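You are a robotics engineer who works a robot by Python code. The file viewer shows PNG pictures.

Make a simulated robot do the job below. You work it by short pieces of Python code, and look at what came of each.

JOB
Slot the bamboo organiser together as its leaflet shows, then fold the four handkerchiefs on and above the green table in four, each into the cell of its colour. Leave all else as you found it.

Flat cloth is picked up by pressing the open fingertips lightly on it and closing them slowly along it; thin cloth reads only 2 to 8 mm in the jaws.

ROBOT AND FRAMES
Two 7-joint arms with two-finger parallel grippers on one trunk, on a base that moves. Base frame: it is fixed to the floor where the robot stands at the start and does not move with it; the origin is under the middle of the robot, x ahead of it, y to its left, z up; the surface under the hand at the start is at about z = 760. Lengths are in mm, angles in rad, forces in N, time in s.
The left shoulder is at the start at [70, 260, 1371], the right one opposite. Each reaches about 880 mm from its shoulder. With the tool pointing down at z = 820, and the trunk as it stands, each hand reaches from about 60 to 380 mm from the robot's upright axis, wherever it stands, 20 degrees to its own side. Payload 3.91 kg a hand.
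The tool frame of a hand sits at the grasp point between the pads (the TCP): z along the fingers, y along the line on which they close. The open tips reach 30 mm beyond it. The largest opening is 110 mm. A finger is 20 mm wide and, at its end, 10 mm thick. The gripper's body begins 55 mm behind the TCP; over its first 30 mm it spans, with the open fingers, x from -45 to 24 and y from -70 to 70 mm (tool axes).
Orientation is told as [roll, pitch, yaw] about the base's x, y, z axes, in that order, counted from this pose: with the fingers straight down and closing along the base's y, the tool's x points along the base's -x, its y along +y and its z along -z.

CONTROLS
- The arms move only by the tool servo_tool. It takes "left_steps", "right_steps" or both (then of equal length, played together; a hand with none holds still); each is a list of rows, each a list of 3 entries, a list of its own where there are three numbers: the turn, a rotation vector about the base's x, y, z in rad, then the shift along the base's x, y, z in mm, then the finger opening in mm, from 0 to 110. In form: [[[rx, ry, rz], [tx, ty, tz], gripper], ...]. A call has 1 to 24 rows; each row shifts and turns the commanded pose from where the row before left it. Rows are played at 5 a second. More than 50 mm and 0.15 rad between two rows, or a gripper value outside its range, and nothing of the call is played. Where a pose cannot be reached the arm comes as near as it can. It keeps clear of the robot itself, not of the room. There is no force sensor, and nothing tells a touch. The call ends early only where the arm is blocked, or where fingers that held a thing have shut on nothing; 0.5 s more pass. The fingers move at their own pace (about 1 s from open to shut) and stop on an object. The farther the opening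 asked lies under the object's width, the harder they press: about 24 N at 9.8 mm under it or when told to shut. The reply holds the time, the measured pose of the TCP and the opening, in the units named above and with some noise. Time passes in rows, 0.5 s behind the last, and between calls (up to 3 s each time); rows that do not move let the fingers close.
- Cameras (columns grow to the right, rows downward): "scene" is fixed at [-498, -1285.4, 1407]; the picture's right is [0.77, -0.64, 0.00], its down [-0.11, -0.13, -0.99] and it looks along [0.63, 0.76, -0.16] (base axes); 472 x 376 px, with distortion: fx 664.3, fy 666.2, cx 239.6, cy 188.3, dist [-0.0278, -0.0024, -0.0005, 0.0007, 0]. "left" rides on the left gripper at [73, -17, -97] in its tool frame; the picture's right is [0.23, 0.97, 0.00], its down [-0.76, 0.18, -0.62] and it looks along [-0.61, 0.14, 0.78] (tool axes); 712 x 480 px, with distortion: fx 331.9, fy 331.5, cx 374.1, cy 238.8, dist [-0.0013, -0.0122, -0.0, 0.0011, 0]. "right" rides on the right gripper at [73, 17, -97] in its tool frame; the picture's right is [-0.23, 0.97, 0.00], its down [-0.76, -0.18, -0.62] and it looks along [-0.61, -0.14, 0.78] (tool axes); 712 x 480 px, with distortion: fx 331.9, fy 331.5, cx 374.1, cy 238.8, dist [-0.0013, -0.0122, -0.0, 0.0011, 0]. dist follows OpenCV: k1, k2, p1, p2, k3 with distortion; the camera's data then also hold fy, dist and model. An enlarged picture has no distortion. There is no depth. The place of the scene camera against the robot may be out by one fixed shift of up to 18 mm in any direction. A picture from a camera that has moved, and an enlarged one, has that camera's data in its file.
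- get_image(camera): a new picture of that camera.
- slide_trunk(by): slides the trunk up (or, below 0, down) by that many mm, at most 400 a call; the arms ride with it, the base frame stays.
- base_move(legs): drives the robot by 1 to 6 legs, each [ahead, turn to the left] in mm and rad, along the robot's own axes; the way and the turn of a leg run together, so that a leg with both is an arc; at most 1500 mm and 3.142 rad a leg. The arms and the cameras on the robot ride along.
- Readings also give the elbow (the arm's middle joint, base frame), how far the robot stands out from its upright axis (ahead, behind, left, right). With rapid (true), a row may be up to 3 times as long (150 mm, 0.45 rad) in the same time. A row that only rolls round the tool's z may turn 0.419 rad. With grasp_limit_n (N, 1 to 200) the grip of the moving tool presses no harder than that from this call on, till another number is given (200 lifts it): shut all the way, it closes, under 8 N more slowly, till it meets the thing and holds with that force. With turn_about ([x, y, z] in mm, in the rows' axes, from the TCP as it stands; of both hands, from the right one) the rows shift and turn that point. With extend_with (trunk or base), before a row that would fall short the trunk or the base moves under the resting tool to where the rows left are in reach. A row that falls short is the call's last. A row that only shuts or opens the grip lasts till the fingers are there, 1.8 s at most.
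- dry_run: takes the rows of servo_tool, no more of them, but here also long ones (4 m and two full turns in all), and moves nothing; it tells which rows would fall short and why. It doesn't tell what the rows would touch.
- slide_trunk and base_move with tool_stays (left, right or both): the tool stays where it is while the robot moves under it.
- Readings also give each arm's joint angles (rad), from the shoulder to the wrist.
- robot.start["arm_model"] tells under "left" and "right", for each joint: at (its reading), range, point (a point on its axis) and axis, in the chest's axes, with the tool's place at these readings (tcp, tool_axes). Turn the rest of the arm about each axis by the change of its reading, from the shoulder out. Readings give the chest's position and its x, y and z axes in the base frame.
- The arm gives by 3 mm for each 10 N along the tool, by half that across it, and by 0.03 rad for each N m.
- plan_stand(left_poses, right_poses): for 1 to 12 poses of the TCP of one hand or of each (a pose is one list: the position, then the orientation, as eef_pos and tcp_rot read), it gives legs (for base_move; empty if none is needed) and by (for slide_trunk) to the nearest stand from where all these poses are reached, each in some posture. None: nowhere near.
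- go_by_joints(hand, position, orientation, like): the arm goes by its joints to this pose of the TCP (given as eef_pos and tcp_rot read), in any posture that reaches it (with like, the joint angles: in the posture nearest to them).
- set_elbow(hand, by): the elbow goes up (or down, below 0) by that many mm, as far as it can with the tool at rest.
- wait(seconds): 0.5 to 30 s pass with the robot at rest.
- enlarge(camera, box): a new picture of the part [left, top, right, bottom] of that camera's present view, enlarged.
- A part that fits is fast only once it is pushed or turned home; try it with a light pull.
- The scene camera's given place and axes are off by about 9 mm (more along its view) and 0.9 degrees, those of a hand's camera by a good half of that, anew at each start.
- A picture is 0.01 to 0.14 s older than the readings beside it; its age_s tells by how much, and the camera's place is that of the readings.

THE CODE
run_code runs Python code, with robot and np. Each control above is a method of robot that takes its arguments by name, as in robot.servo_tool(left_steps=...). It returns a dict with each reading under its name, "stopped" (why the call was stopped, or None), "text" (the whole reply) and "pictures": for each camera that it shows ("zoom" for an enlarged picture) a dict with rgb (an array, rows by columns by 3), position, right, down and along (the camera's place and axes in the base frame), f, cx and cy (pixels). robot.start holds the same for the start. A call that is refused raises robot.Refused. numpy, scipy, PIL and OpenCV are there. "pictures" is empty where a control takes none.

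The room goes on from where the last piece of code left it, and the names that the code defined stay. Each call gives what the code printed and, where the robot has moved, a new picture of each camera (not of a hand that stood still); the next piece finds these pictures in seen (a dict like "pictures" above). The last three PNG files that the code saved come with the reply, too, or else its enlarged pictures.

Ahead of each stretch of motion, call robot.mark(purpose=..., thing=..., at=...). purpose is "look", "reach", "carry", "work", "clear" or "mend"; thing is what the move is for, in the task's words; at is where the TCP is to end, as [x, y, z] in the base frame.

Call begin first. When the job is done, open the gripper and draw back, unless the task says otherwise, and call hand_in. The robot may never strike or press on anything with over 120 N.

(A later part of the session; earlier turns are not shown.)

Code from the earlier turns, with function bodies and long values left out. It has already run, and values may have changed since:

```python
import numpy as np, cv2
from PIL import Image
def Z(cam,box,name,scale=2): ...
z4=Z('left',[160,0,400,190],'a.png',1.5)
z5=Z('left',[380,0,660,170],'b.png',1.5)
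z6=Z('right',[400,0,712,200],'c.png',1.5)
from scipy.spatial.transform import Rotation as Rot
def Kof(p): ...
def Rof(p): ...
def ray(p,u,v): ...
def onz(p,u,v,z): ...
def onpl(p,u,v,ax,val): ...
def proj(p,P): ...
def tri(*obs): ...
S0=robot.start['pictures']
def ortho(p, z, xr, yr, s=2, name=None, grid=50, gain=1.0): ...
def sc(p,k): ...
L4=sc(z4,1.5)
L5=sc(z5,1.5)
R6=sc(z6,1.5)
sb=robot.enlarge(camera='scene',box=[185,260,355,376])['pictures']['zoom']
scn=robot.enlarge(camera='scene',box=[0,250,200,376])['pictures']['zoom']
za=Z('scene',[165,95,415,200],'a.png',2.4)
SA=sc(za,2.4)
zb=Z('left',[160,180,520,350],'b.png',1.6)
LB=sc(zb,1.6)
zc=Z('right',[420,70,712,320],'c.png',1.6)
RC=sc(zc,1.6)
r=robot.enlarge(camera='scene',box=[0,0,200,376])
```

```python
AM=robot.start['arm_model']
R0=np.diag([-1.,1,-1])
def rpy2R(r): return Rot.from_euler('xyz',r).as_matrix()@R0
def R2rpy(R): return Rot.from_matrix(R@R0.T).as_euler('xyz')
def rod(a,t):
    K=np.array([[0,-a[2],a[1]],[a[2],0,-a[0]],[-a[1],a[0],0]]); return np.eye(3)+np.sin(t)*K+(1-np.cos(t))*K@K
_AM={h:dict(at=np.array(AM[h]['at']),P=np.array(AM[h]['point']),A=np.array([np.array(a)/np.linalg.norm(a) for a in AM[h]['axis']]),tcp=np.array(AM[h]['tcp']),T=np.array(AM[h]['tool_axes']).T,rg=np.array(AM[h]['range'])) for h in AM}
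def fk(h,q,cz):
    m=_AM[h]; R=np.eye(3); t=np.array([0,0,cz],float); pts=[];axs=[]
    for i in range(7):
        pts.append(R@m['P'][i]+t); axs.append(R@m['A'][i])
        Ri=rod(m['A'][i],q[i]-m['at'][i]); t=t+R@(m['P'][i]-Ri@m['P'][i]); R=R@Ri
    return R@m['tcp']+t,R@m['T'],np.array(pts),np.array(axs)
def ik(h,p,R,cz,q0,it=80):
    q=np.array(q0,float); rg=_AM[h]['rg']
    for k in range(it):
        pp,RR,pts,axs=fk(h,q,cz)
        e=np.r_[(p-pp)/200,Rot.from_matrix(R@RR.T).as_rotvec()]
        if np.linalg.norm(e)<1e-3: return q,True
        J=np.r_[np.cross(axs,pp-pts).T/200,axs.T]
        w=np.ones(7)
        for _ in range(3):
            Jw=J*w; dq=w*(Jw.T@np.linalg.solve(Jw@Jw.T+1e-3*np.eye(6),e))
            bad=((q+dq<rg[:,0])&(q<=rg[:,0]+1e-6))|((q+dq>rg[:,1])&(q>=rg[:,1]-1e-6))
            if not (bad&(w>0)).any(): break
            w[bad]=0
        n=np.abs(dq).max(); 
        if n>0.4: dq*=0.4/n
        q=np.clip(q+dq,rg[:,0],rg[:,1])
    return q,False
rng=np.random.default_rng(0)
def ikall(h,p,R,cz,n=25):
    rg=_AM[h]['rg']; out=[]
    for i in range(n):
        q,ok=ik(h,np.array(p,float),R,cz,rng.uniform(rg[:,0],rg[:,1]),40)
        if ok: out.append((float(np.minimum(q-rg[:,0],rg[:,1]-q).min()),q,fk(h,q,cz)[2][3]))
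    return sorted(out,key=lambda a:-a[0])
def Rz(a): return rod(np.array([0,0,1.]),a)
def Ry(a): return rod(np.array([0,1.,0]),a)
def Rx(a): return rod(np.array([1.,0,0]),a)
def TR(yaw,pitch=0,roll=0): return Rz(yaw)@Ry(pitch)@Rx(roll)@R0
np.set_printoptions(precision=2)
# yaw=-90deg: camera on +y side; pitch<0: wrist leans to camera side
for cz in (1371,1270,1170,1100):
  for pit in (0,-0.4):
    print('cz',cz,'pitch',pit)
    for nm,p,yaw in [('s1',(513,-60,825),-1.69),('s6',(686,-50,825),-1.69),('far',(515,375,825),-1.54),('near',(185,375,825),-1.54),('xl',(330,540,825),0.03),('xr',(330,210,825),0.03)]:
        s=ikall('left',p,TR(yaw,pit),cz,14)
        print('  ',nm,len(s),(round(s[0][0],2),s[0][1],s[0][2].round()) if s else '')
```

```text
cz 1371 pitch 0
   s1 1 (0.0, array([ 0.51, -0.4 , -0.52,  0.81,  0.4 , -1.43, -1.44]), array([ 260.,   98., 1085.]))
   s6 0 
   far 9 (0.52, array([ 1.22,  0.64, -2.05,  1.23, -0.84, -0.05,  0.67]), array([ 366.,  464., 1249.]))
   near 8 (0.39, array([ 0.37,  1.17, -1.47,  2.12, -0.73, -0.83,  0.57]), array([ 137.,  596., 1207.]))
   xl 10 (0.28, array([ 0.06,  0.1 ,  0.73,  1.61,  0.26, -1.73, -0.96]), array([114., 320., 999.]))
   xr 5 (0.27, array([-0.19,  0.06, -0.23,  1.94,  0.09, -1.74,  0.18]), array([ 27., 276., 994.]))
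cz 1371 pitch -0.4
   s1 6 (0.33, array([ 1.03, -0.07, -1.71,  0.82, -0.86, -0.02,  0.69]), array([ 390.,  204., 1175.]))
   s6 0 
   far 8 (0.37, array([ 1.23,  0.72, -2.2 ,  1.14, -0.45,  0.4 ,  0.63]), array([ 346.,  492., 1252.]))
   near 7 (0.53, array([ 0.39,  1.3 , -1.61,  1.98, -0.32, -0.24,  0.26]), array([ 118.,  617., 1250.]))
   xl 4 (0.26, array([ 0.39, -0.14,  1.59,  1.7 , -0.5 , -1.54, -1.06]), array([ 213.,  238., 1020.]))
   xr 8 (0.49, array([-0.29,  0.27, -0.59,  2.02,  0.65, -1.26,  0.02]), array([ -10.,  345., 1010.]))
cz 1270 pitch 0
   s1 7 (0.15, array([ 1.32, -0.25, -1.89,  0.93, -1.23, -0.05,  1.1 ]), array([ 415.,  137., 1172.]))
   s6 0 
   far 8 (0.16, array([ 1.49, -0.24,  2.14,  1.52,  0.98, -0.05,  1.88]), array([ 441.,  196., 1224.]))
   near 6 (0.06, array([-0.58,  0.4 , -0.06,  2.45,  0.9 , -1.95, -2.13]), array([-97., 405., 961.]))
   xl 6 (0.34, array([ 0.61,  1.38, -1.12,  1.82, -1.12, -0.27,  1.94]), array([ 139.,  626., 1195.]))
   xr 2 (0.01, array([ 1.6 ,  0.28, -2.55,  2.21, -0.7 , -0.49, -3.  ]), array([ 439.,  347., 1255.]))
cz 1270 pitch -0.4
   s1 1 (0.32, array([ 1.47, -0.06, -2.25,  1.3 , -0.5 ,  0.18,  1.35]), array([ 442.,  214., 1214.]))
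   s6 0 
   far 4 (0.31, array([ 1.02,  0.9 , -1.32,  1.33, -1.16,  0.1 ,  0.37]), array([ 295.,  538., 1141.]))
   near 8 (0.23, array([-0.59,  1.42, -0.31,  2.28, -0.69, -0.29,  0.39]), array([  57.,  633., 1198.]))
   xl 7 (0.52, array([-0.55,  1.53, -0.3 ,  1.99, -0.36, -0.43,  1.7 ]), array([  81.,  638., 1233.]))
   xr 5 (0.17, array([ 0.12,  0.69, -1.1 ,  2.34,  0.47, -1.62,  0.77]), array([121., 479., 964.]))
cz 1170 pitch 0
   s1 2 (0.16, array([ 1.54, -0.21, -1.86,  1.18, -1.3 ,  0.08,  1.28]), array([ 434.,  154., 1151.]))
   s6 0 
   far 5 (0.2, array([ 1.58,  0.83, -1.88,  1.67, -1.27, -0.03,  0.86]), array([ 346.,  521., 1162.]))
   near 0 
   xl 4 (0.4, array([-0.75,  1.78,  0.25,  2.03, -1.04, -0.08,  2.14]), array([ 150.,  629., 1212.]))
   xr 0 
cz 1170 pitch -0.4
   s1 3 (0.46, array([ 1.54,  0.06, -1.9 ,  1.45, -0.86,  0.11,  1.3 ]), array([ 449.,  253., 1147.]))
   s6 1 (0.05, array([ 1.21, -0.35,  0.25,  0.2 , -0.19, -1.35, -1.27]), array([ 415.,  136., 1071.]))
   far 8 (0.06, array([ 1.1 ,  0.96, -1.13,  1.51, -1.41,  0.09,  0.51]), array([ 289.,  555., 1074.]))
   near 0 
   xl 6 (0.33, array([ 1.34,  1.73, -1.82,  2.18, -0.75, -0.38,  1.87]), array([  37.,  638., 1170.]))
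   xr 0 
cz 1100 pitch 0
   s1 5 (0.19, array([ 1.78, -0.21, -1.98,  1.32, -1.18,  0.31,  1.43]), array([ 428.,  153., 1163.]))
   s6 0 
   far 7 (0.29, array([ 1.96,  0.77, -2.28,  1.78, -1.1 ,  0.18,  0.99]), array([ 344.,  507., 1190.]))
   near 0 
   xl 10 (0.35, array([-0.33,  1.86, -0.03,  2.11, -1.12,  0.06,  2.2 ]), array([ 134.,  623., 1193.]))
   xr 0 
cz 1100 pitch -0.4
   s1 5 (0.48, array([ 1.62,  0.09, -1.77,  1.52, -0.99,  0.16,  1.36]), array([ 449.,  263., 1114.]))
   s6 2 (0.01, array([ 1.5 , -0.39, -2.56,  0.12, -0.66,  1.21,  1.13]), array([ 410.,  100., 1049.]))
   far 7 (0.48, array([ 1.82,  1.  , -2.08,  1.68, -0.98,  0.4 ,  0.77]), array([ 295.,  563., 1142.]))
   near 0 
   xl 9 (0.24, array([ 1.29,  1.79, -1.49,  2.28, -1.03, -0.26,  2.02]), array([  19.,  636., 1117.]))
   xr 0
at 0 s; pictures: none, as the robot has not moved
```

```python
def ikc(h,p,R,cz,q0,it=120,qpref=None):
    # IK with null-space push away from limits
    q=np.array(q0,float); rg=_AM[h]['rg']; p=np.array(p,float)
    for k in range(it):
        pp,RR,pts,axs=fk(h,q,cz)
        e=np.r_[(p-pp)/200,Rot.from_matrix(R@RR.T).as_rotvec()]
        J=np.r_[np.cross(axs,pp-pts).T/200,axs.T]
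        Ji=J.T@np.linalg.inv(J@J.T+1e-3*np.eye(6))
        g=np.exp(-(q-rg[:,0])/0.2)-np.exp(-(rg[:,1]-q)/0.2)
        N=np.linalg.svd(J)[2][-1]
        dq=Ji@e+(0.25 if k<it-10 else 0)*N*(N@g)/max(0.2,np.abs(g).max())*(1-k/it)
        n=np.abs(dq).max()
        if n>0.3: dq*=0.3/n
        q=np.clip(q+dq,rg[:,0]-0.3,rg[:,1]+0.3)
    return q,(float(np.minimum(q-rg[:,0],rg[:,1]-q).min()) if np.linalg.norm(e)<3e-3 else -9)
qs=np.array([1.2,0.5,-1.9,1.4,-0.7,0,0.9])
poses=[('s1',(513,-60,825),-1.69),('s3',(580,-66,825),-1.69),('s6',(688,-15,825),-1.69),('s6up',(688,-15,900),-1.69),('far',(515,375,825),-1.54),('near',(185,375,825),-1.54),('nearup',(185,375,880),-1.54),('xl',(290,540,825),0.03),('xr',(290,210,825),0.03),('xrup',(290,210,900),0.03)]
for bx in (0,60):
 for cz in (1320,1270,1220):
  for pit in (0,-0.3,-0.5):
    print(bx,cz,pit,' '.join('%s %.2f'%(nm,ikc('left',np.array(p)-[bx,0,0],TR(yaw,pit),cz,qs,70)[1]) for nm,p,yaw in poses))
```

```text
0 1320 0 s1 0.09 s3 -9.00 s6 -9.00 s6up -9.00 far 0.49 near 0.22 nearup 0.04 xl 0.66 xr -0.18 xrup -9.00
0 1320 -0.3 s1 0.33 s3 0.11 s6 -9.00 s6up -9.00 far 0.62 near 0.32 nearup 0.17 xl 0.60 xr -9.00 xrup -9.00
0 1320 -0.5 s1 0.45 s3 0.25 s6 -9.00 s6up -9.00 far 0.70 near 0.43 nearup 0.27 xl 0.59 xr 0.26 xrup 0.03
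0 1270 0 s1 0.13 s3 -0.09 s6 -9.00 s6up -9.00 far 0.44 near 0.06 nearup -0.12 xl 0.53 xr -9.00 xrup -9.00
0 1270 -0.3 s1 0.36 s3 0.20 s6 -9.00 s6up -0.22 far 0.58 near 0.18 nearup 0.03 xl 0.48 xr -9.00 xrup -9.00
0 1270 -0.5 s1 0.49 s3 0.33 s6 -9.00 s6up 0.04 far 0.66 near 0.29 nearup 0.14 xl 0.46 xr 0.11 xrup -0.11
0 1220 0 s1 0.15 s3 -0.02 s6 -9.00 s6up -9.00 far 0.40 near -0.10 nearup -0.27 xl 0.36 xr -9.00 xrup -9.00
0 1220 -0.3 s1 0.38 s3 0.26 s6 -9.00 s6up -0.01 far 0.52 near 0.05 nearup -0.10 xl 0.37 xr -9.00 xrup -9.00
0 1220 -0.5 s1 0.51 s3 0.39 s6 -9.00 s6up 0.22 far 0.61 near 0.16 nearup 0.03 xl 0.35 xr -0.04 xrup -0.25
60 1320 0 s1 0.17 s3 0.05 s6 -9.00 s6up -0.08 far 0.49 near 0.17 nearup -0.01 xl 0.59 xr -9.00 xrup -9.00
60 1320 -0.3 s1 0.40 s3 0.30 s6 -0.03 s6up 0.23 far 0.64 near 0.27 nearup 0.11 xl 0.53 xr -9.00 xrup -0.05
60 1320 -0.5 s1 0.53 s3 0.42 s6 0.18 s6up 0.35 far 0.73 near 0.38 nearup 0.22 xl 0.55 xr 0.20 xrup -0.04
60 1270 0 s1 0.18 s3 0.10 s6 -0.24 s6up 0.03 far 0.44 near 0.01 nearup -0.19 xl 0.47 xr -9.00 xrup -9.00
60 1270 -0.3 s1 0.41 s3 0.34 s6 0.19 s6up 0.29 far 0.58 near 0.13 nearup -0.02 xl 0.40 xr 0.02 xrup -0.20
60 1270 -0.5 s1 0.55 s3 0.46 s6 0.31 s6up 0.41 far 0.67 near 0.24 nearup 0.09 xl 0.41 xr 0.03 xrup -0.19
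60 1220 0 s1 0.18 s3 0.13 s6 0.00 s6up 0.07 far 0.39 near -0.17 nearup -9.00 xl 0.36 xr -9.00 xrup -9.00
60 1220 -0.3 s1 0.42 s3 0.36 s6 0.26 s6up 0.33 far 0.52 near -0.01 nearup -0.16 xl 0.29 xr -0.13 xrup -9.00
60 1220 -0.5 s1 0.56 s3 0.49 s6 0.39 s6up 0.45 far 0.61 near 0.11 nearup -0.03 xl 0.29 xr -0.11 xrup -9.00
at 0 s; pictures: none, as the robot has not moved
```

```python
import time,itertools
def marg(h,p,R,bx,hd,cz,seeds,by=0):
    pl=Rz(-hd)@(np.array(p,float)-[bx,by,0]); Rl=Rz(-hd)@R
    best=(-9,None)
    for s in seeds:
        q,m=ikc(h,pl,Rl,cz,s,45)
        if m>best[0]: best=(m,q)
    return best
seeds=[qs,np.array([0,0.4,-0.6,2.0,0.3,-1.3,0])]
t0=time.time()
for bx,hd,cz in itertools.product((0,70,120),(0,-0.25),(1280,1340,1400)):
    pit=-0.35
    poses=[('s6',(690,-10,825),-1.69),('s5',(656,-10,825),-1.69),('s4',(622,-10,825),-1.69),('far',(515,375,825),-1.54),('nearup',(185,375,870),-1.54),('xrup',(290,210,880),0.03),('xrupCW',(420,210,880),-3.11),('xmup',(290,375,880),0.03),('xmupCW',(420,375,880),-3.11)]
    print(bx,hd,cz,' '.join('%s %.2f'%(nm,marg('left',p,TR(yaw,pit),bx,hd,cz,seeds)[0]) for nm,p,yaw in poses))
print(time.time()-t0)
```

```text
0 0 1280 s6 -9.00 s5 0.10 s4 0.25 far 0.61 nearup 0.11 xrup -0.02 xrupCW 0.39 xmup 0.03 xmupCW 0.30
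0 0 1340 s6 -9.00 s5 -9.00 s4 0.12 far 0.67 nearup 0.28 xrup 0.15 xrupCW 0.40 xmup 0.20 xmupCW 0.34
0 0 1400 s6 -9.00 s5 -9.00 s4 -9.00 far 0.73 nearup 0.47 xrup 0.34 xrupCW 0.41 xmup 0.40 xmupCW 0.39
0 -0.25 1280 s6 0.52 s5 0.62 s4 0.62 far 0.69 nearup 0.11 xrup -0.12 xrupCW 0.37 xmup -0.01 xmupCW 0.26
0 -0.25 1340 s6 0.32 s5 0.56 s4 0.66 far 0.80 nearup 0.27 xrup 0.06 xrupCW 0.41 xmup 0.16 xmupCW 0.35
0 -0.25 1400 s6 -9.00 s5 0.30 s4 0.53 far 0.86 nearup 0.45 xrup 0.25 xrupCW 0.45 xmup 0.35 xmupCW 0.44
70 0 1280 s6 0.26 s5 0.38 s4 0.46 far 0.63 nearup 0.05 xrup -0.12 xrupCW 0.40 xmup -0.05 xmupCW 0.30
70 0 1340 s6 0.12 s5 0.28 s4 0.40 far 0.71 nearup 0.22 xrup 0.06 xrupCW 0.40 xmup 0.12 xmupCW 0.35
70 0 1400 s6 -9.00 s5 0.10 s4 0.26 far 0.78 nearup 0.40 xrup 0.26 xrupCW 0.42 xmup 0.31 xmupCW 0.40
70 -0.25 1280 s6 0.62 s5 0.63 s4 0.63 far 0.68 nearup 0.10 xrup -0.18 xrupCW 0.28 xmup -0.10 xmupCW 0.25
70 -0.25 1340 s6 0.66 s5 0.67 s4 0.67 far 0.83 nearup 0.26 xrup 0.01 xrupCW 0.41 xmup 0.11 xmupCW 0.37
70 -0.25 1400 s6 0.54 s5 0.65 s4 0.72 far 0.89 nearup 0.44 xrup 0.12 xrupCW 0.46 xmup 0.31 xmupCW 0.47
120 0 1280 s6 0.42 s5 0.49 s4 0.53 far 0.64 nearup 0.05 xrup -0.16 xrupCW 0.33 xmup -0.13 xmupCW 0.29
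120 0 1340 s6 0.34 s5 0.44 s4 0.50 far 0.74 nearup 0.21 xrup 0.03 xrupCW 0.40 xmup 0.08 xmupCW 0.35
120 0 1400 s6 0.18 s5 0.33 s4 0.43 far 0.82 nearup 0.39 xrup 0.23 xrupCW 0.42 xmup 0.28 xmupCW 0.41
120 -0.25 1280 s6 0.63 s5 0.63 s4 0.63 far 0.54 nearup 0.12 xrup -0.18 xrupCW 0.13 xmup -0.12 xmupCW 0.25
120 -0.25 1340 s6 0.67 s5 0.67 s4 0.68 far 0.70 nearup 0.29 xrup 0.01 xrupCW 0.30 xmup 0.10 xmupCW 0.39
120 -0.25 1400 s6 0.69 s5 0.73 s4 0.74 far 0.88 nearup 0.47 xrup 0.22 xrupCW 0.46 xmup 0.32 xmupCW 0.50
3.4603357315063477
at 0 s; pictures: none, as the robot has not moved
```

```python
seeds=[np.array([1.2,0.5,-1.9,1.4,-0.7,0,-2.0])]
for cz in (1320,1260,1200,1150):
  for pit in (0.3,0.45):
    poses=[('s1',(513,-60,822),1.45),('s3',(580,-66,822),1.45),('far',(515,375,822),1.6),('nearup',(185,375,860),1.6),('s4',(622,-5,822),1.45),('s6',(690,-10,822),1.45),('xr',(420,210,822),0.03),('xrup',(420,210,880),0.03),('xm',(420,375,880),0.03),('xl',(420,540,822),0.03)]
    res=[marg('left',p,TR(yaw,pit),0,0,cz,seeds) for nm,p,yaw in poses]
    print(cz,pit,' '.join('%s %.2f'%(a[0],r[0]) for a,r in zip(poses,res)))
    if cz==1200 and pit==0.45:
        for a,r in zip(poses,res): print('    ',a[0],r[1], fk('left',r[1],cz)[2][3] if r[1] is not None else '')
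def dry(h,legs):
    r=robot.dry_run(**{h+'_steps':legs}); print(r['text']); return r
Rs=TR(0); Rt=TR(1.45,0.35)
dry('left',[[Rot.from_matrix(Rt@Rs.T).as_rotvec().tolist(),[60,-100,-400],60],[[0,0,0],[79,-60,-150],24],[[0,0,0],[0,0,-70],24]]);
```

```text
1320 0.3 s1 0.33 s3 0.10 far 0.45 nearup 0.22 s4 0.12 s6 -9.00 xr -0.25 xrup -0.23 xm -9.00 xl -9.00
1320 0.45 s1 0.41 s3 0.21 far 0.42 nearup 0.20 s4 0.23 s6 -9.00 xr -0.26 xrup -0.25 xm -9.00 xl -9.00
1260 0.3 s1 0.37 s3 0.21 far 0.50 nearup 0.06 s4 0.26 s6 -9.00 xr -0.23 xrup -0.21 xm -9.00 xl -9.00
1260 0.45 s1 0.46 s3 0.31 far 0.45 nearup 0.14 s4 0.35 s6 -9.00 xr -0.25 xrup -0.23 xm -9.00 xl -9.00
1200 0.3 s1 0.39 s3 0.27 far 0.53 nearup -0.10 s4 0.33 s6 -9.00 xr -0.21 xrup -0.19 xm -9.00 xl -9.00
1200 0.45 s1 0.49 s3 0.37 far 0.50 nearup -0.00 s4 0.42 s6 -0.09 xr -0.23 xrup -0.22 xm -9.00 xl -9.00
     s1 [ 1.43  0.08 -1.85  1.4  -0.84  0.07 -1.94] [ 444.28  262.39 1137.85]
     s3 [ 1.44 -0.03 -1.91  1.04 -0.84  0.3  -2.09] [ 442.66  218.59 1142.21]
     far [ 1.5   0.97 -1.98  1.53 -0.85  0.35 -2.5 ] [ 305.59  556.49 1172.1 ]
     nearup [ 1.2   1.75 -1.85  2.52 -0.82 -0.1  -2.54] [  32.87  638.08 1205.04]
     s4 [ 1.46  0.02 -1.98  0.92 -0.81  0.45 -2.21] [ 445.28  240.59 1147.74]
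     s6 [ 1.36 -0.24 -2.66  0.25 -0.16  1.08 -1.71] [ 420.22  155.48 1098.43]
     xr [ 1.82  0.21 -2.63  1.77 -0.59  0.52 -3.24] [ 438.28  324.36 1265.19]
     xrup [ 1.94  0.26 -2.56  1.85 -0.68  0.58 -3.22] [ 424.53  341.   1308.6 ]
     xm None 
     xl None 
1150 0.3 s1 0.40 s3 0.29 far 0.47 nearup -0.23 s4 0.37 s6 -0.04 xr -0.19 xrup -0.17 xm -9.00 xl -9.00
1150 0.45 s1 0.50 s3 0.40 far 0.54 nearup -0.11 s4 0.46 s6 0.14 xr -0.22 xrup -0.21 xm -9.00 xl -9.00
every row is in reach
at 0 s; pictures: scene
```

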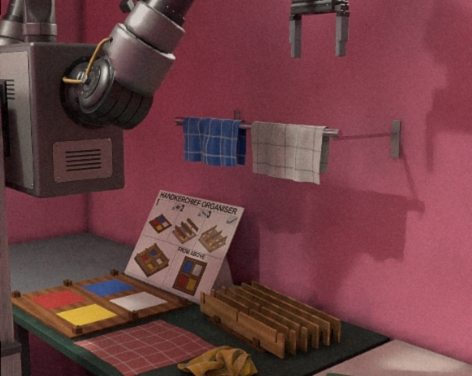

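```python
ST=dict(robot.start)
def upd(r):
    for k,v in r.items():
        if k not in('pictures',): ST[k]=v
    if r.get('stopped'): print('STOPPED:',r['stopped'])
    return r
def pose(h): return np.array(ST[h+'_eef_pos'],float),rpy2R(ST[h+'_tcp_rot'])
def rv(Ra,Rb): return Rot.from_matrix(Rb@Ra.T).as_rotvec()
GRIP={'left':110.,'right':110.}
def show(h='both'):
    for a in (['left','right'] if h=='both' else [h]):
        print(a,np.array(ST[a+'_eef_pos']),np.array2string(np.array(ST[a+'_tcp_rot']),precision=3),'w',ST[a+'_width'],'q',np.array(ST[a+'_joint angles']),'elb',ST[a+'_elbow'],'cz',ST['chest position'][2],'t',ST['t'])
def rows_from(p0,R0_,pts):
    rows=[]
    for p,R,g in pts:
        rows.append([[float(x) for x in rv(R0_,R)],[float(x) for x in (np.array(p)-p0)],float(g)]); p0=np.array(p,float);R0_=R
    return rows
def seg(p0,Ra,g0,p1,Rb,g1,v=45,w=0.14,n=None):
    p1=np.array(p1,float); r=rv(Ra,Rb)
    if n is None: n=max(1,int(np.ceil(max(np.linalg.norm(p1-p0)/v,np.linalg.norm(r)/w)-1e-6)))
    return [(p0+(p1-p0)*i/n,Rot.from_rotvec(r*i/n).as_matrix()@Ra,g0+(g1-g0)*i/n) for i in range(1,n+1)]
def plan(h,wps,start=None):
    # wps: list of dict(p,R,g,v,n)
    p,R=start if start else pose(h); g=GRIP[h]; pts=[]
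    for w in wps:
        s=seg(p,R,g,w.get('p',p),w.get('R',R),w.get('g',g),w.get('v',45),w.get('w',0.14),w.get('n'))
        pts+=s; p,R,g=s[-1]
    return pts
def play(L=None,R=None,**kw):
    P={h:x for h,x in (('left',L),('right',R)) if x}
    n=max(len(x) for x in P.values())
    rows={}
    for h,x in P.items():
        x=x+[x[-1]]*(n-len(x)); rows[h]=rows_from(*pose(h),x)
    for i in range(0,n,24):
        r=upd(robot.servo_tool(**{h+'_steps':x[i:i+24] for h,x in rows.items()},**kw))
        for h in rows: GRIP[h]=rows[h][i:i+24][-1][2]
        if r['stopped']: print(r['text']); break
    for h,x in P.items():
        p,Rm=pose(h); print(h,'err',p-x[-1][0],np.array2string(rv(x[-1][1],Rm),precision=4)); show(h)
    return r
def drypts(L=None,R=None):
    P={h:x for h,x in (('left',L),('right',R)) if x}
    n=max(len(x) for x in P.values()); st=int(np.ceil(n/24))
    rows={}
    for h,x in P.items():
        x=x+[x[-1]]*(n-len(x)); x=x[::-1][::st][::-1]; rows[h+'_steps']=rows_from(*pose(h),x)
    r=robot.dry_run(**rows); print(r['text'])
def mosaic(cam,k=3,box=None):
    W,H=(472,376) if cam=='scene' else (712,480)
    if box is None: box=[0,0,W,H]
    tw,th=W/k*0.97,H/k*0.97
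    nx=max(1,int(np.ceil((box[2]-box[0])/tw)));ny=max(1,int(np.ceil((box[3]-box[1])/th)))
    base=S0[cam]; f=base['f']*k
    out=np.zeros((int((box[3]-box[1])*k),int((box[2]-box[0])*k),3),np.uint8)
    cx=(base['cx']+.5-box[0])*k-.5; cy=(base['cy']+.5-box[1])*k-.5
    U,V=np.meshgrid(np.arange(out.shape[1],dtype=np.float32),np.arange(out.shape[0],dtype=np.float32))
    ps=[]
    for j in range(ny):
        for i in range(nx):
            l=min(max(0,box[0]+i*tw-1),W-W/k); t=min(max(0,box[1]+j*th-1),H-H/k)
            p=robot.enlarge(camera=cam,box=[l,t,l+W/k,t+H/k])['pictures']['zoom']; ps.append(p)
            u=((U-cx)/f*p['f']+p['cx']).astype(np.float32); v=((V-cy)/f*p['f']+p['cy']).astype(np.float32)
            m=(u>=0)&(u<=W-1)&(v>=0)&(v<=H-1)
            out[m]=cv2.remap(p['rgb'],u,v,cv2.INTER_LINEAR)[m]
    q={a:np.mean([p[a] for p in ps],0) for a in ('position','right','down','along')}
    q.update(f=f,cx=cx,cy=cy,rgb=out,cam=cam); return q
def save(p,name,box=None,s=1,gain=1.0,gam=1.0):
    im=p['rgb'] if isinstance(p,dict) else p
    if box is not None: im=im[box[1]:box[3],box[0]:box[2]]
    if s!=1: im=cv2.resize(im,None,fx=s,fy=s,interpolation=cv2.INTER_CUBIC if s>1 else cv2.INTER_AREA)
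    im=np.clip(255*(im/255.*gain)**gam,0,255).astype(np.uint8)
    Image.fromarray(im).save(name)
V={}
V['L0']=mosaic('left',3,[120,0,712,330]); V['R0']=mosaic('right',3,[356,0,712,320]); V['S0']=mosaic('scene',4,[0,90,420,376])
save(V['L0'],'a.png',s=0.7); save(V['S0'],'b.png',s=0.7)
pts=plan('left',[dict(p=(380,150,1170),R=TR(1.5),g=110),dict(p=(420,80,1060),R=TR(3.1,-0.1)),dict(p=(505,-20,950),R=TR(4.59,-0.35),g=60),dict(p=(513,-60,830),g=24)])
print(len(pts)); drypts(pts)
```

```text
37
every row is in reach
at 0 s; pictures: scene, a.png, b.png
```

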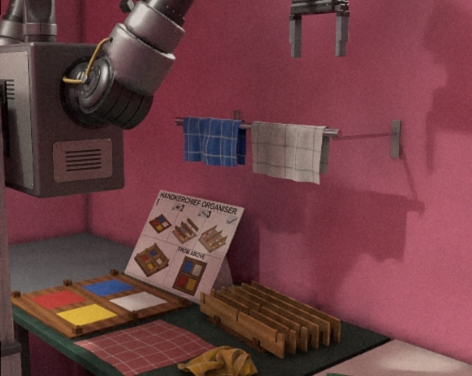

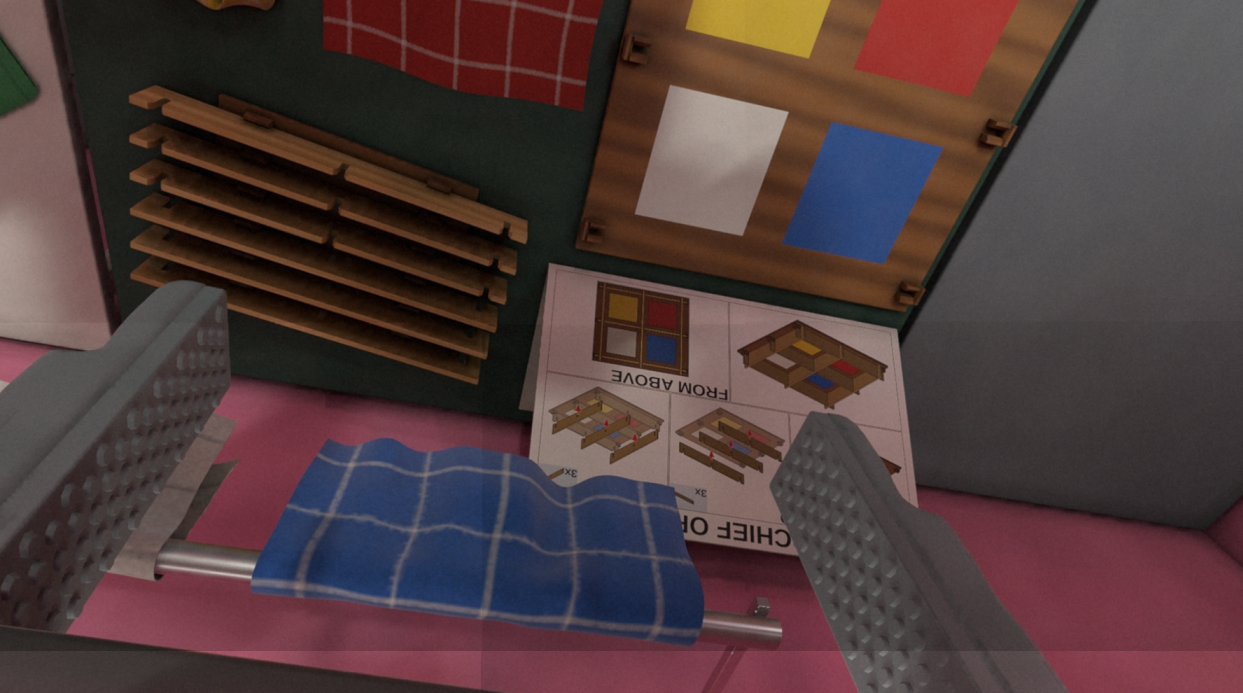

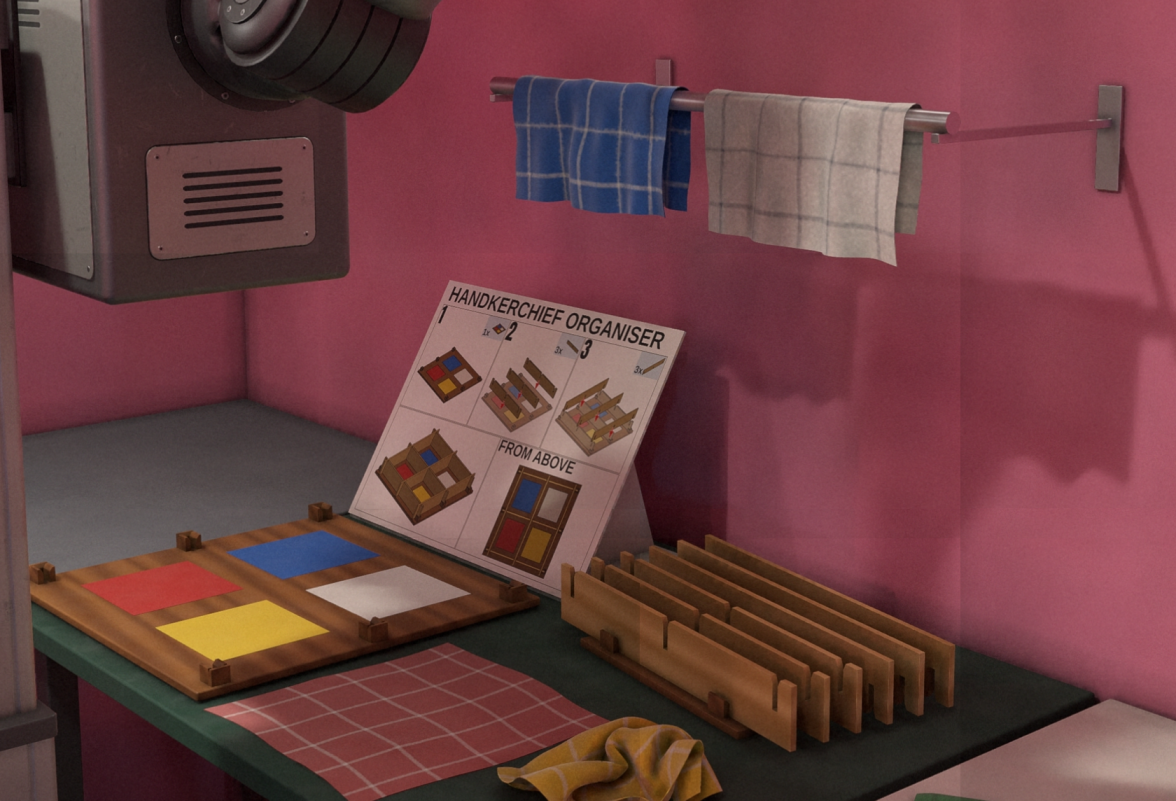

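```python
robot.mark(purpose='reach',thing='first slat with slots up',at=[513,-60,830])
r=play(plan('left',[dict(p=(380,150,1150),R=TR(1.5),g=100)]))
V['L1']=mosaic('left',3,[0,0,712,330]); save(V['L1'],'a.png',s=0.7)
print({k:v for k,v in V['L1'].items() if k!='rgb'})
```

```text
left err [-0.7 -0.2 -0.8] [-0.0031 -0.0018 -0.001 ]
left [ 379.3  149.8 1149.2] [-0.002  0.003  1.499] w 100.0 q [ 2.16  0.27 -2.2   2.35 -0.87  0.11 -1.27] elb [389.0, 337.0, 1562.0] cz 1371.4 t 3.1
{'position': array([ 390.8,   76.3, 1246.9]), 'right': array([-0.99, -0.16, -0.  ]), 'down': array([-0.12,  0.78,  0.62]), 'along': array([-0.1 ,  0.61, -0.79]), 'f': 995.6999999999999, 'cx': 1123.3000000000002, 'cy': 717.4000000000001, 'cam': 'left'}
at 3 s; pictures: scene, left, a.png
```

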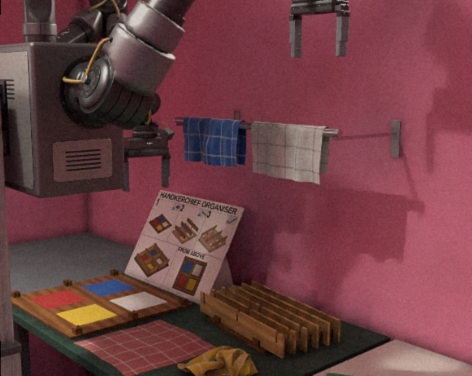

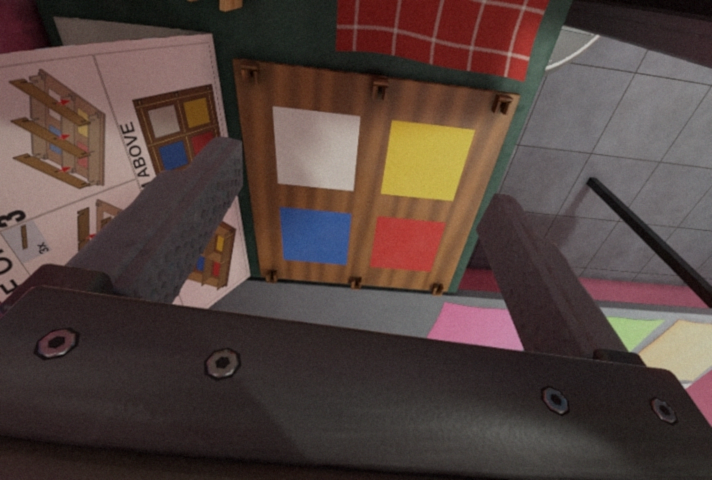

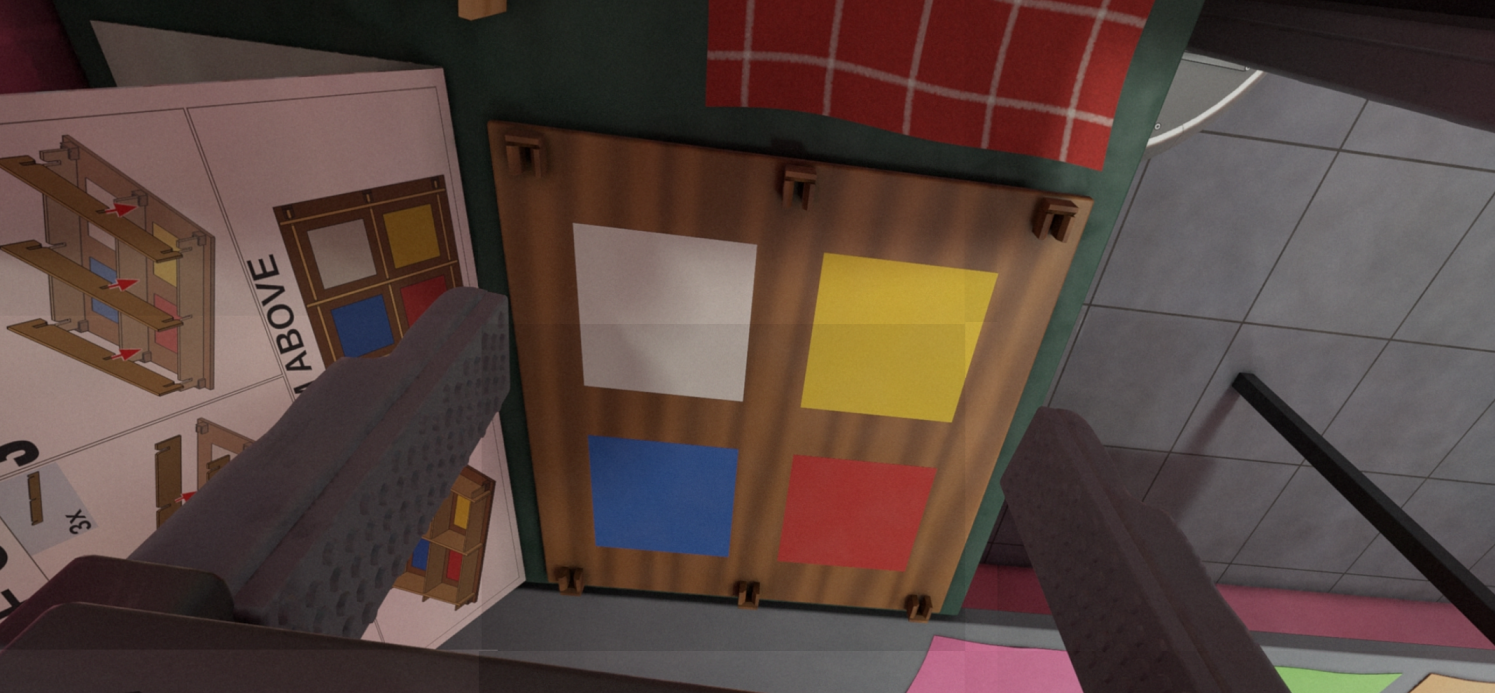

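```python
V['L1z']=mosaic('left',6,[225,50,530,305])
Rm=V['L1z']['rgb']
def crops(p,uvs,r=50,s=4,gam=0.7,cols=3,marks=None):
    out=[]
    for u,v in uvs:
        u,v=int(round(u)),int(round(v))
        im=cv2.getRectSubPix(p['rgb'],(2*r+1,2*r+1),(u,v))
        im=cv2.resize(im,None,fx=s,fy=s,interpolation=cv2.INTER_CUBIC)
        im=np.clip(255*(im/255.)**gam,0,255).astype(np.uint8)
        if marks is not None:
            for m in marks:
                c=((np.array(m)-[u-r,v-r]+.5)*s-.5)
                if np.all(np.abs(c)<5000): cv2.circle(im,(int(round(c[0])),int(round(c[1]))),2,(0,255,0),-1)
        cv2.putText(im,'%d,%d'%(u-r,v-r),(2,14),0,0.5,(255,255,0),1); out.append(im)
    while len(out)%cols: out.append(np.zeros_like(out[0]))
    return np.vstack([np.hstack(out[i:i+cols]) for i in range(0,len(out),cols)])
c=[(np.array(x)/2.1-[225,50])*6 for x in [(524,153),(798,183),(1053,217),(570,578),(748,593),(918,606)]]
save(crops(V['L1z'],c,75,3),'a.png')
r=play(plan('left',[dict(p=(420,70,1090),R=TR(3.1,-0.05),g=90)]))
V['L2']=mosaic('left',3,[0,0,712,330]); save(V['L2'],'b.png',s=0.7)
```

```text
left err [ 0.3 -0.7  0.1] [0.0022 0.0059 0.0029]
left [ 420.3   69.3 1090.1] [-0.002 -0.056  3.103] w 89.4 q [ 1.94  0.08 -2.15  2.01 -0.91  0.17  0.25] elb [430.0, 264.0, 1492.0] cz 1371.1 t 6.2
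at 6 s; pictures: scene, left, a.png, b.png
```

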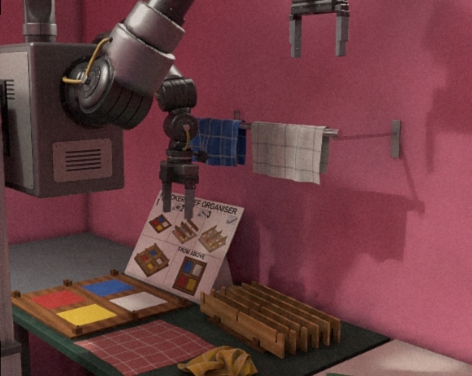

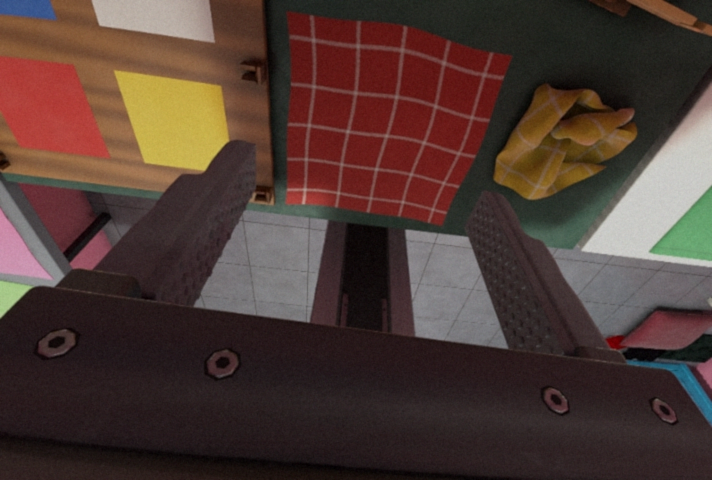

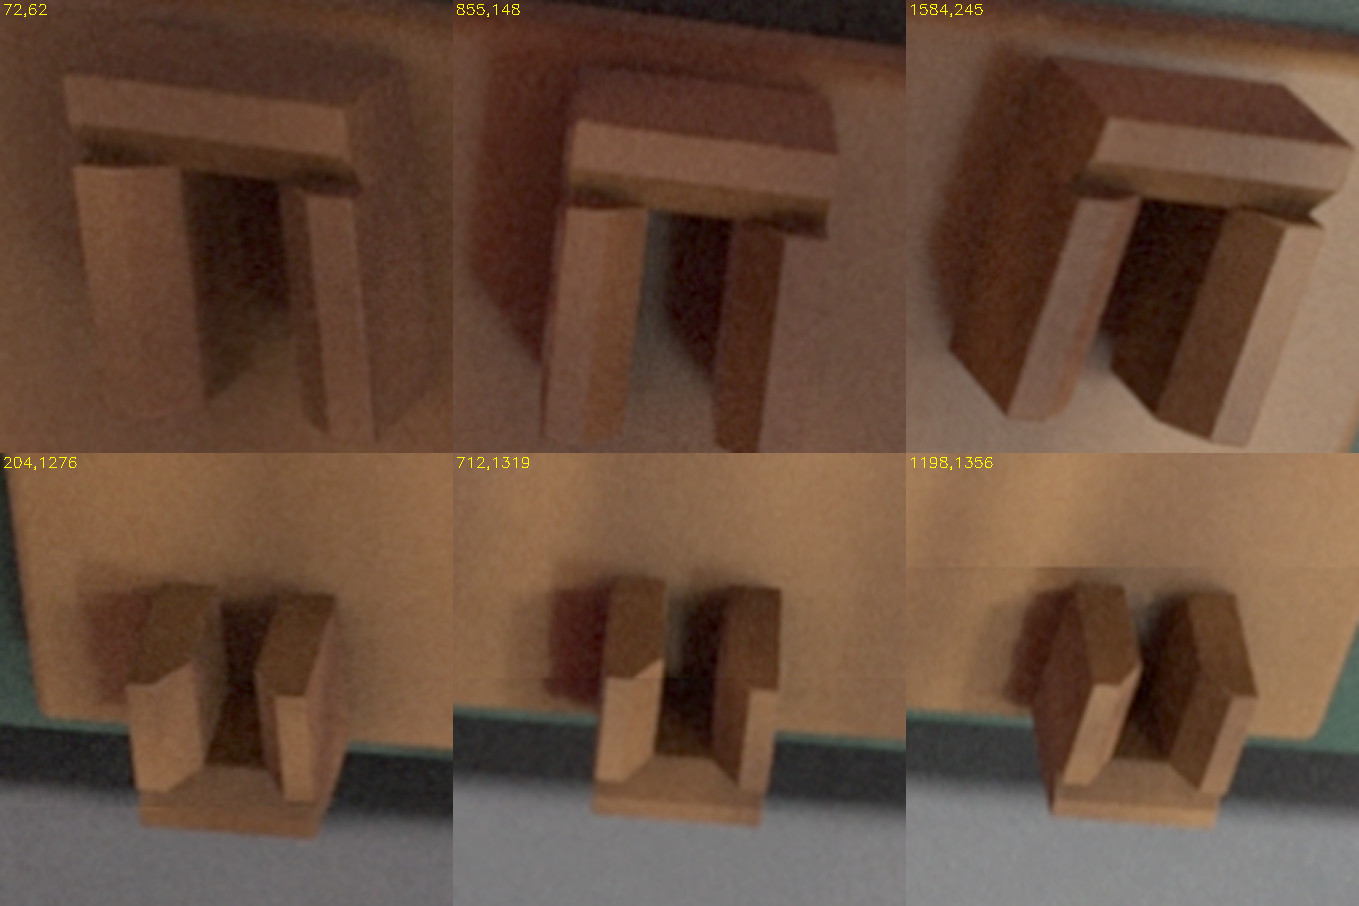

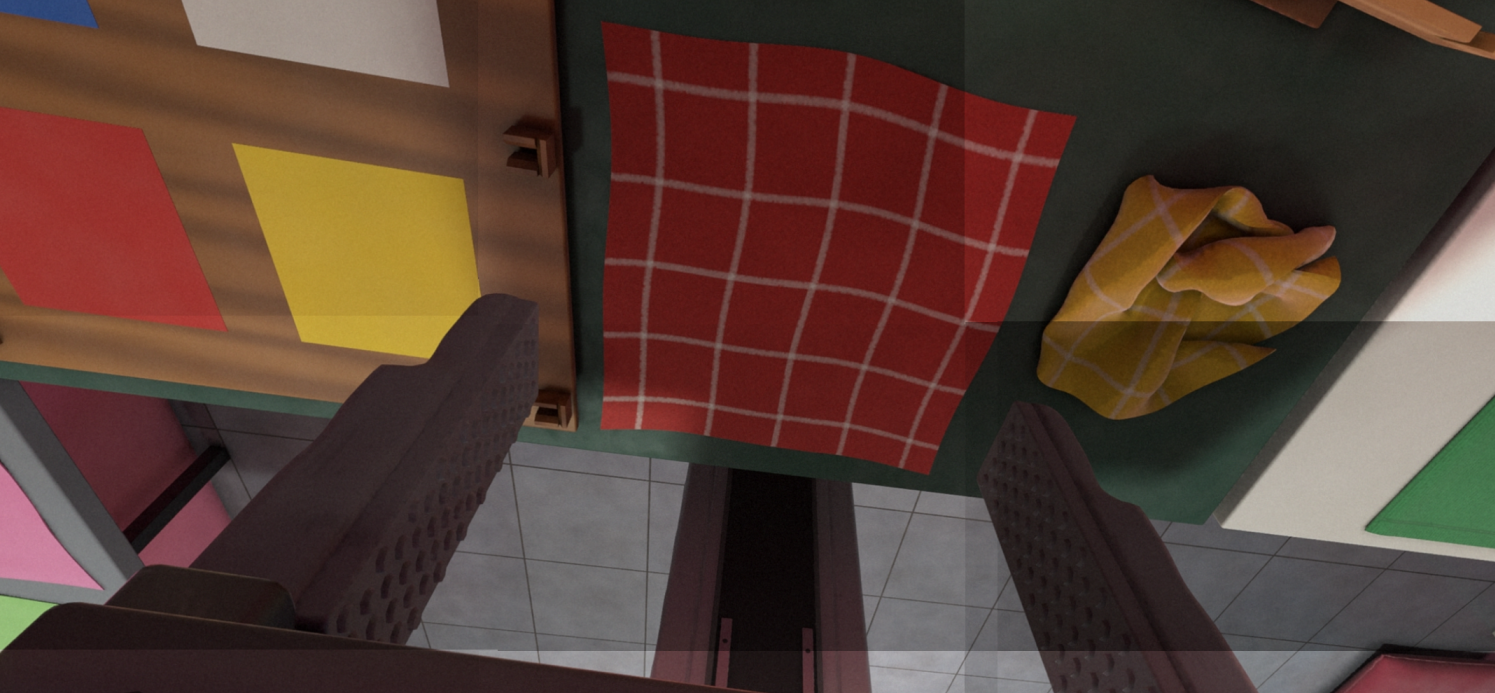

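```python
V['L2z']=mosaic('left',6,[0,0,300,220])
r=play(plan('left',[dict(p=(465,85,1010),R=TR(4.59,-0.15),g=80)]))
V['L3']=mosaic('left',3,[0,0,712,330]); save(V['L3'],'b.png',s=0.7)
```

```text
left err [0.4 0.3 0.3] [ 0.0014 -0.0052 -0.0021]
left [ 465.4   85.3 1010.3] [ 0.005 -0.148 -1.696] w 80.4 q [ 1.67  0.25 -2.11  1.85 -0.9  -0.03  1.43] elb [443.0, 326.0, 1391.0] cz 1371.1 t 8.9
at 9 s; pictures: scene, left, b.png
```

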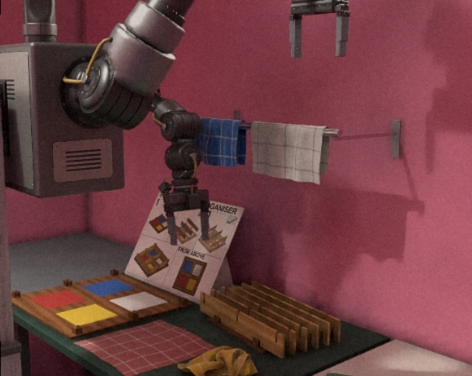

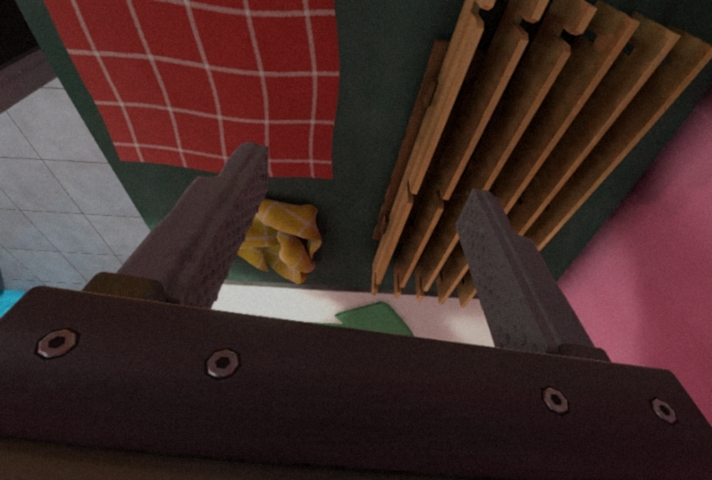

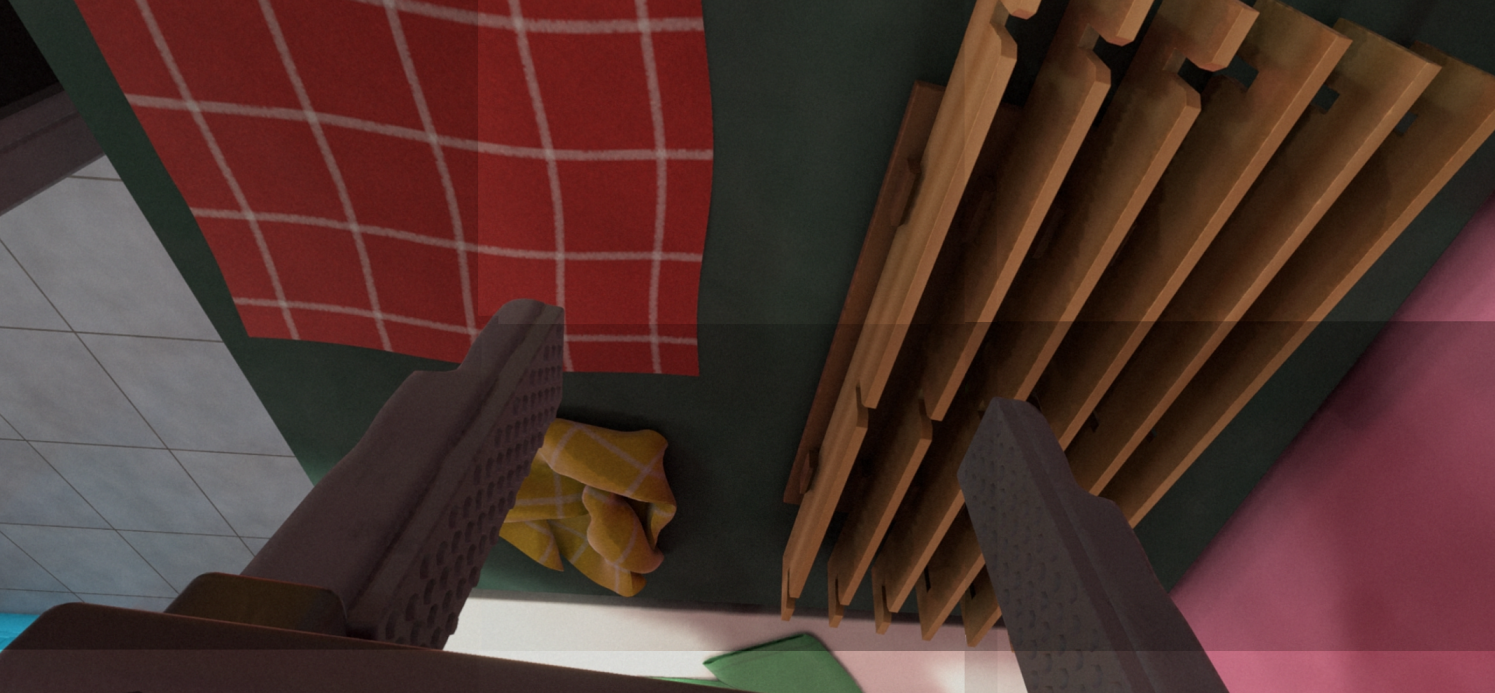

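```python
V['L3z']=mosaic('left',6,[340,0,712,320])
print({k:v for k,v in V['L3'].items() if k!='rgb'}); print({k:v for k,v in V['L3z'].items() if k!='rgb'})
ims=[ortho(V[k],765,(130,560),(-120,600),1.0,grid=50,gain=1.4) for k in ('L0','L1','L2','L3')]
Image.fromarray(np.vstack([np.hstack(ims[:2]),np.hstack(ims[2:])])).save('a.png')
```

```text
{'position': array([ 458.6,  173.4, 1095.7]), 'right': array([ 0.99,  0.1 , -0.03]), 'down': array([ 0.09, -0.68,  0.73]), 'along': array([ 0.06, -0.73, -0.68]), 'f': 995.6999999999999, 'cx': 1123.3000000000002, 'cy': 717.4000000000001, 'cam': 'left'}
{'position': array([ 458.6,  173.4, 1095.7]), 'right': array([ 0.99,  0.1 , -0.03]), 'down': array([ 0.09, -0.68,  0.73]), 'along': array([ 0.06, -0.73, -0.68]), 'f': 1991.3999999999999, 'cx': 207.10000000000014, 'cy': 1435.3000000000002, 'cam': 'left'}
at 9 s; pictures: a.png
```

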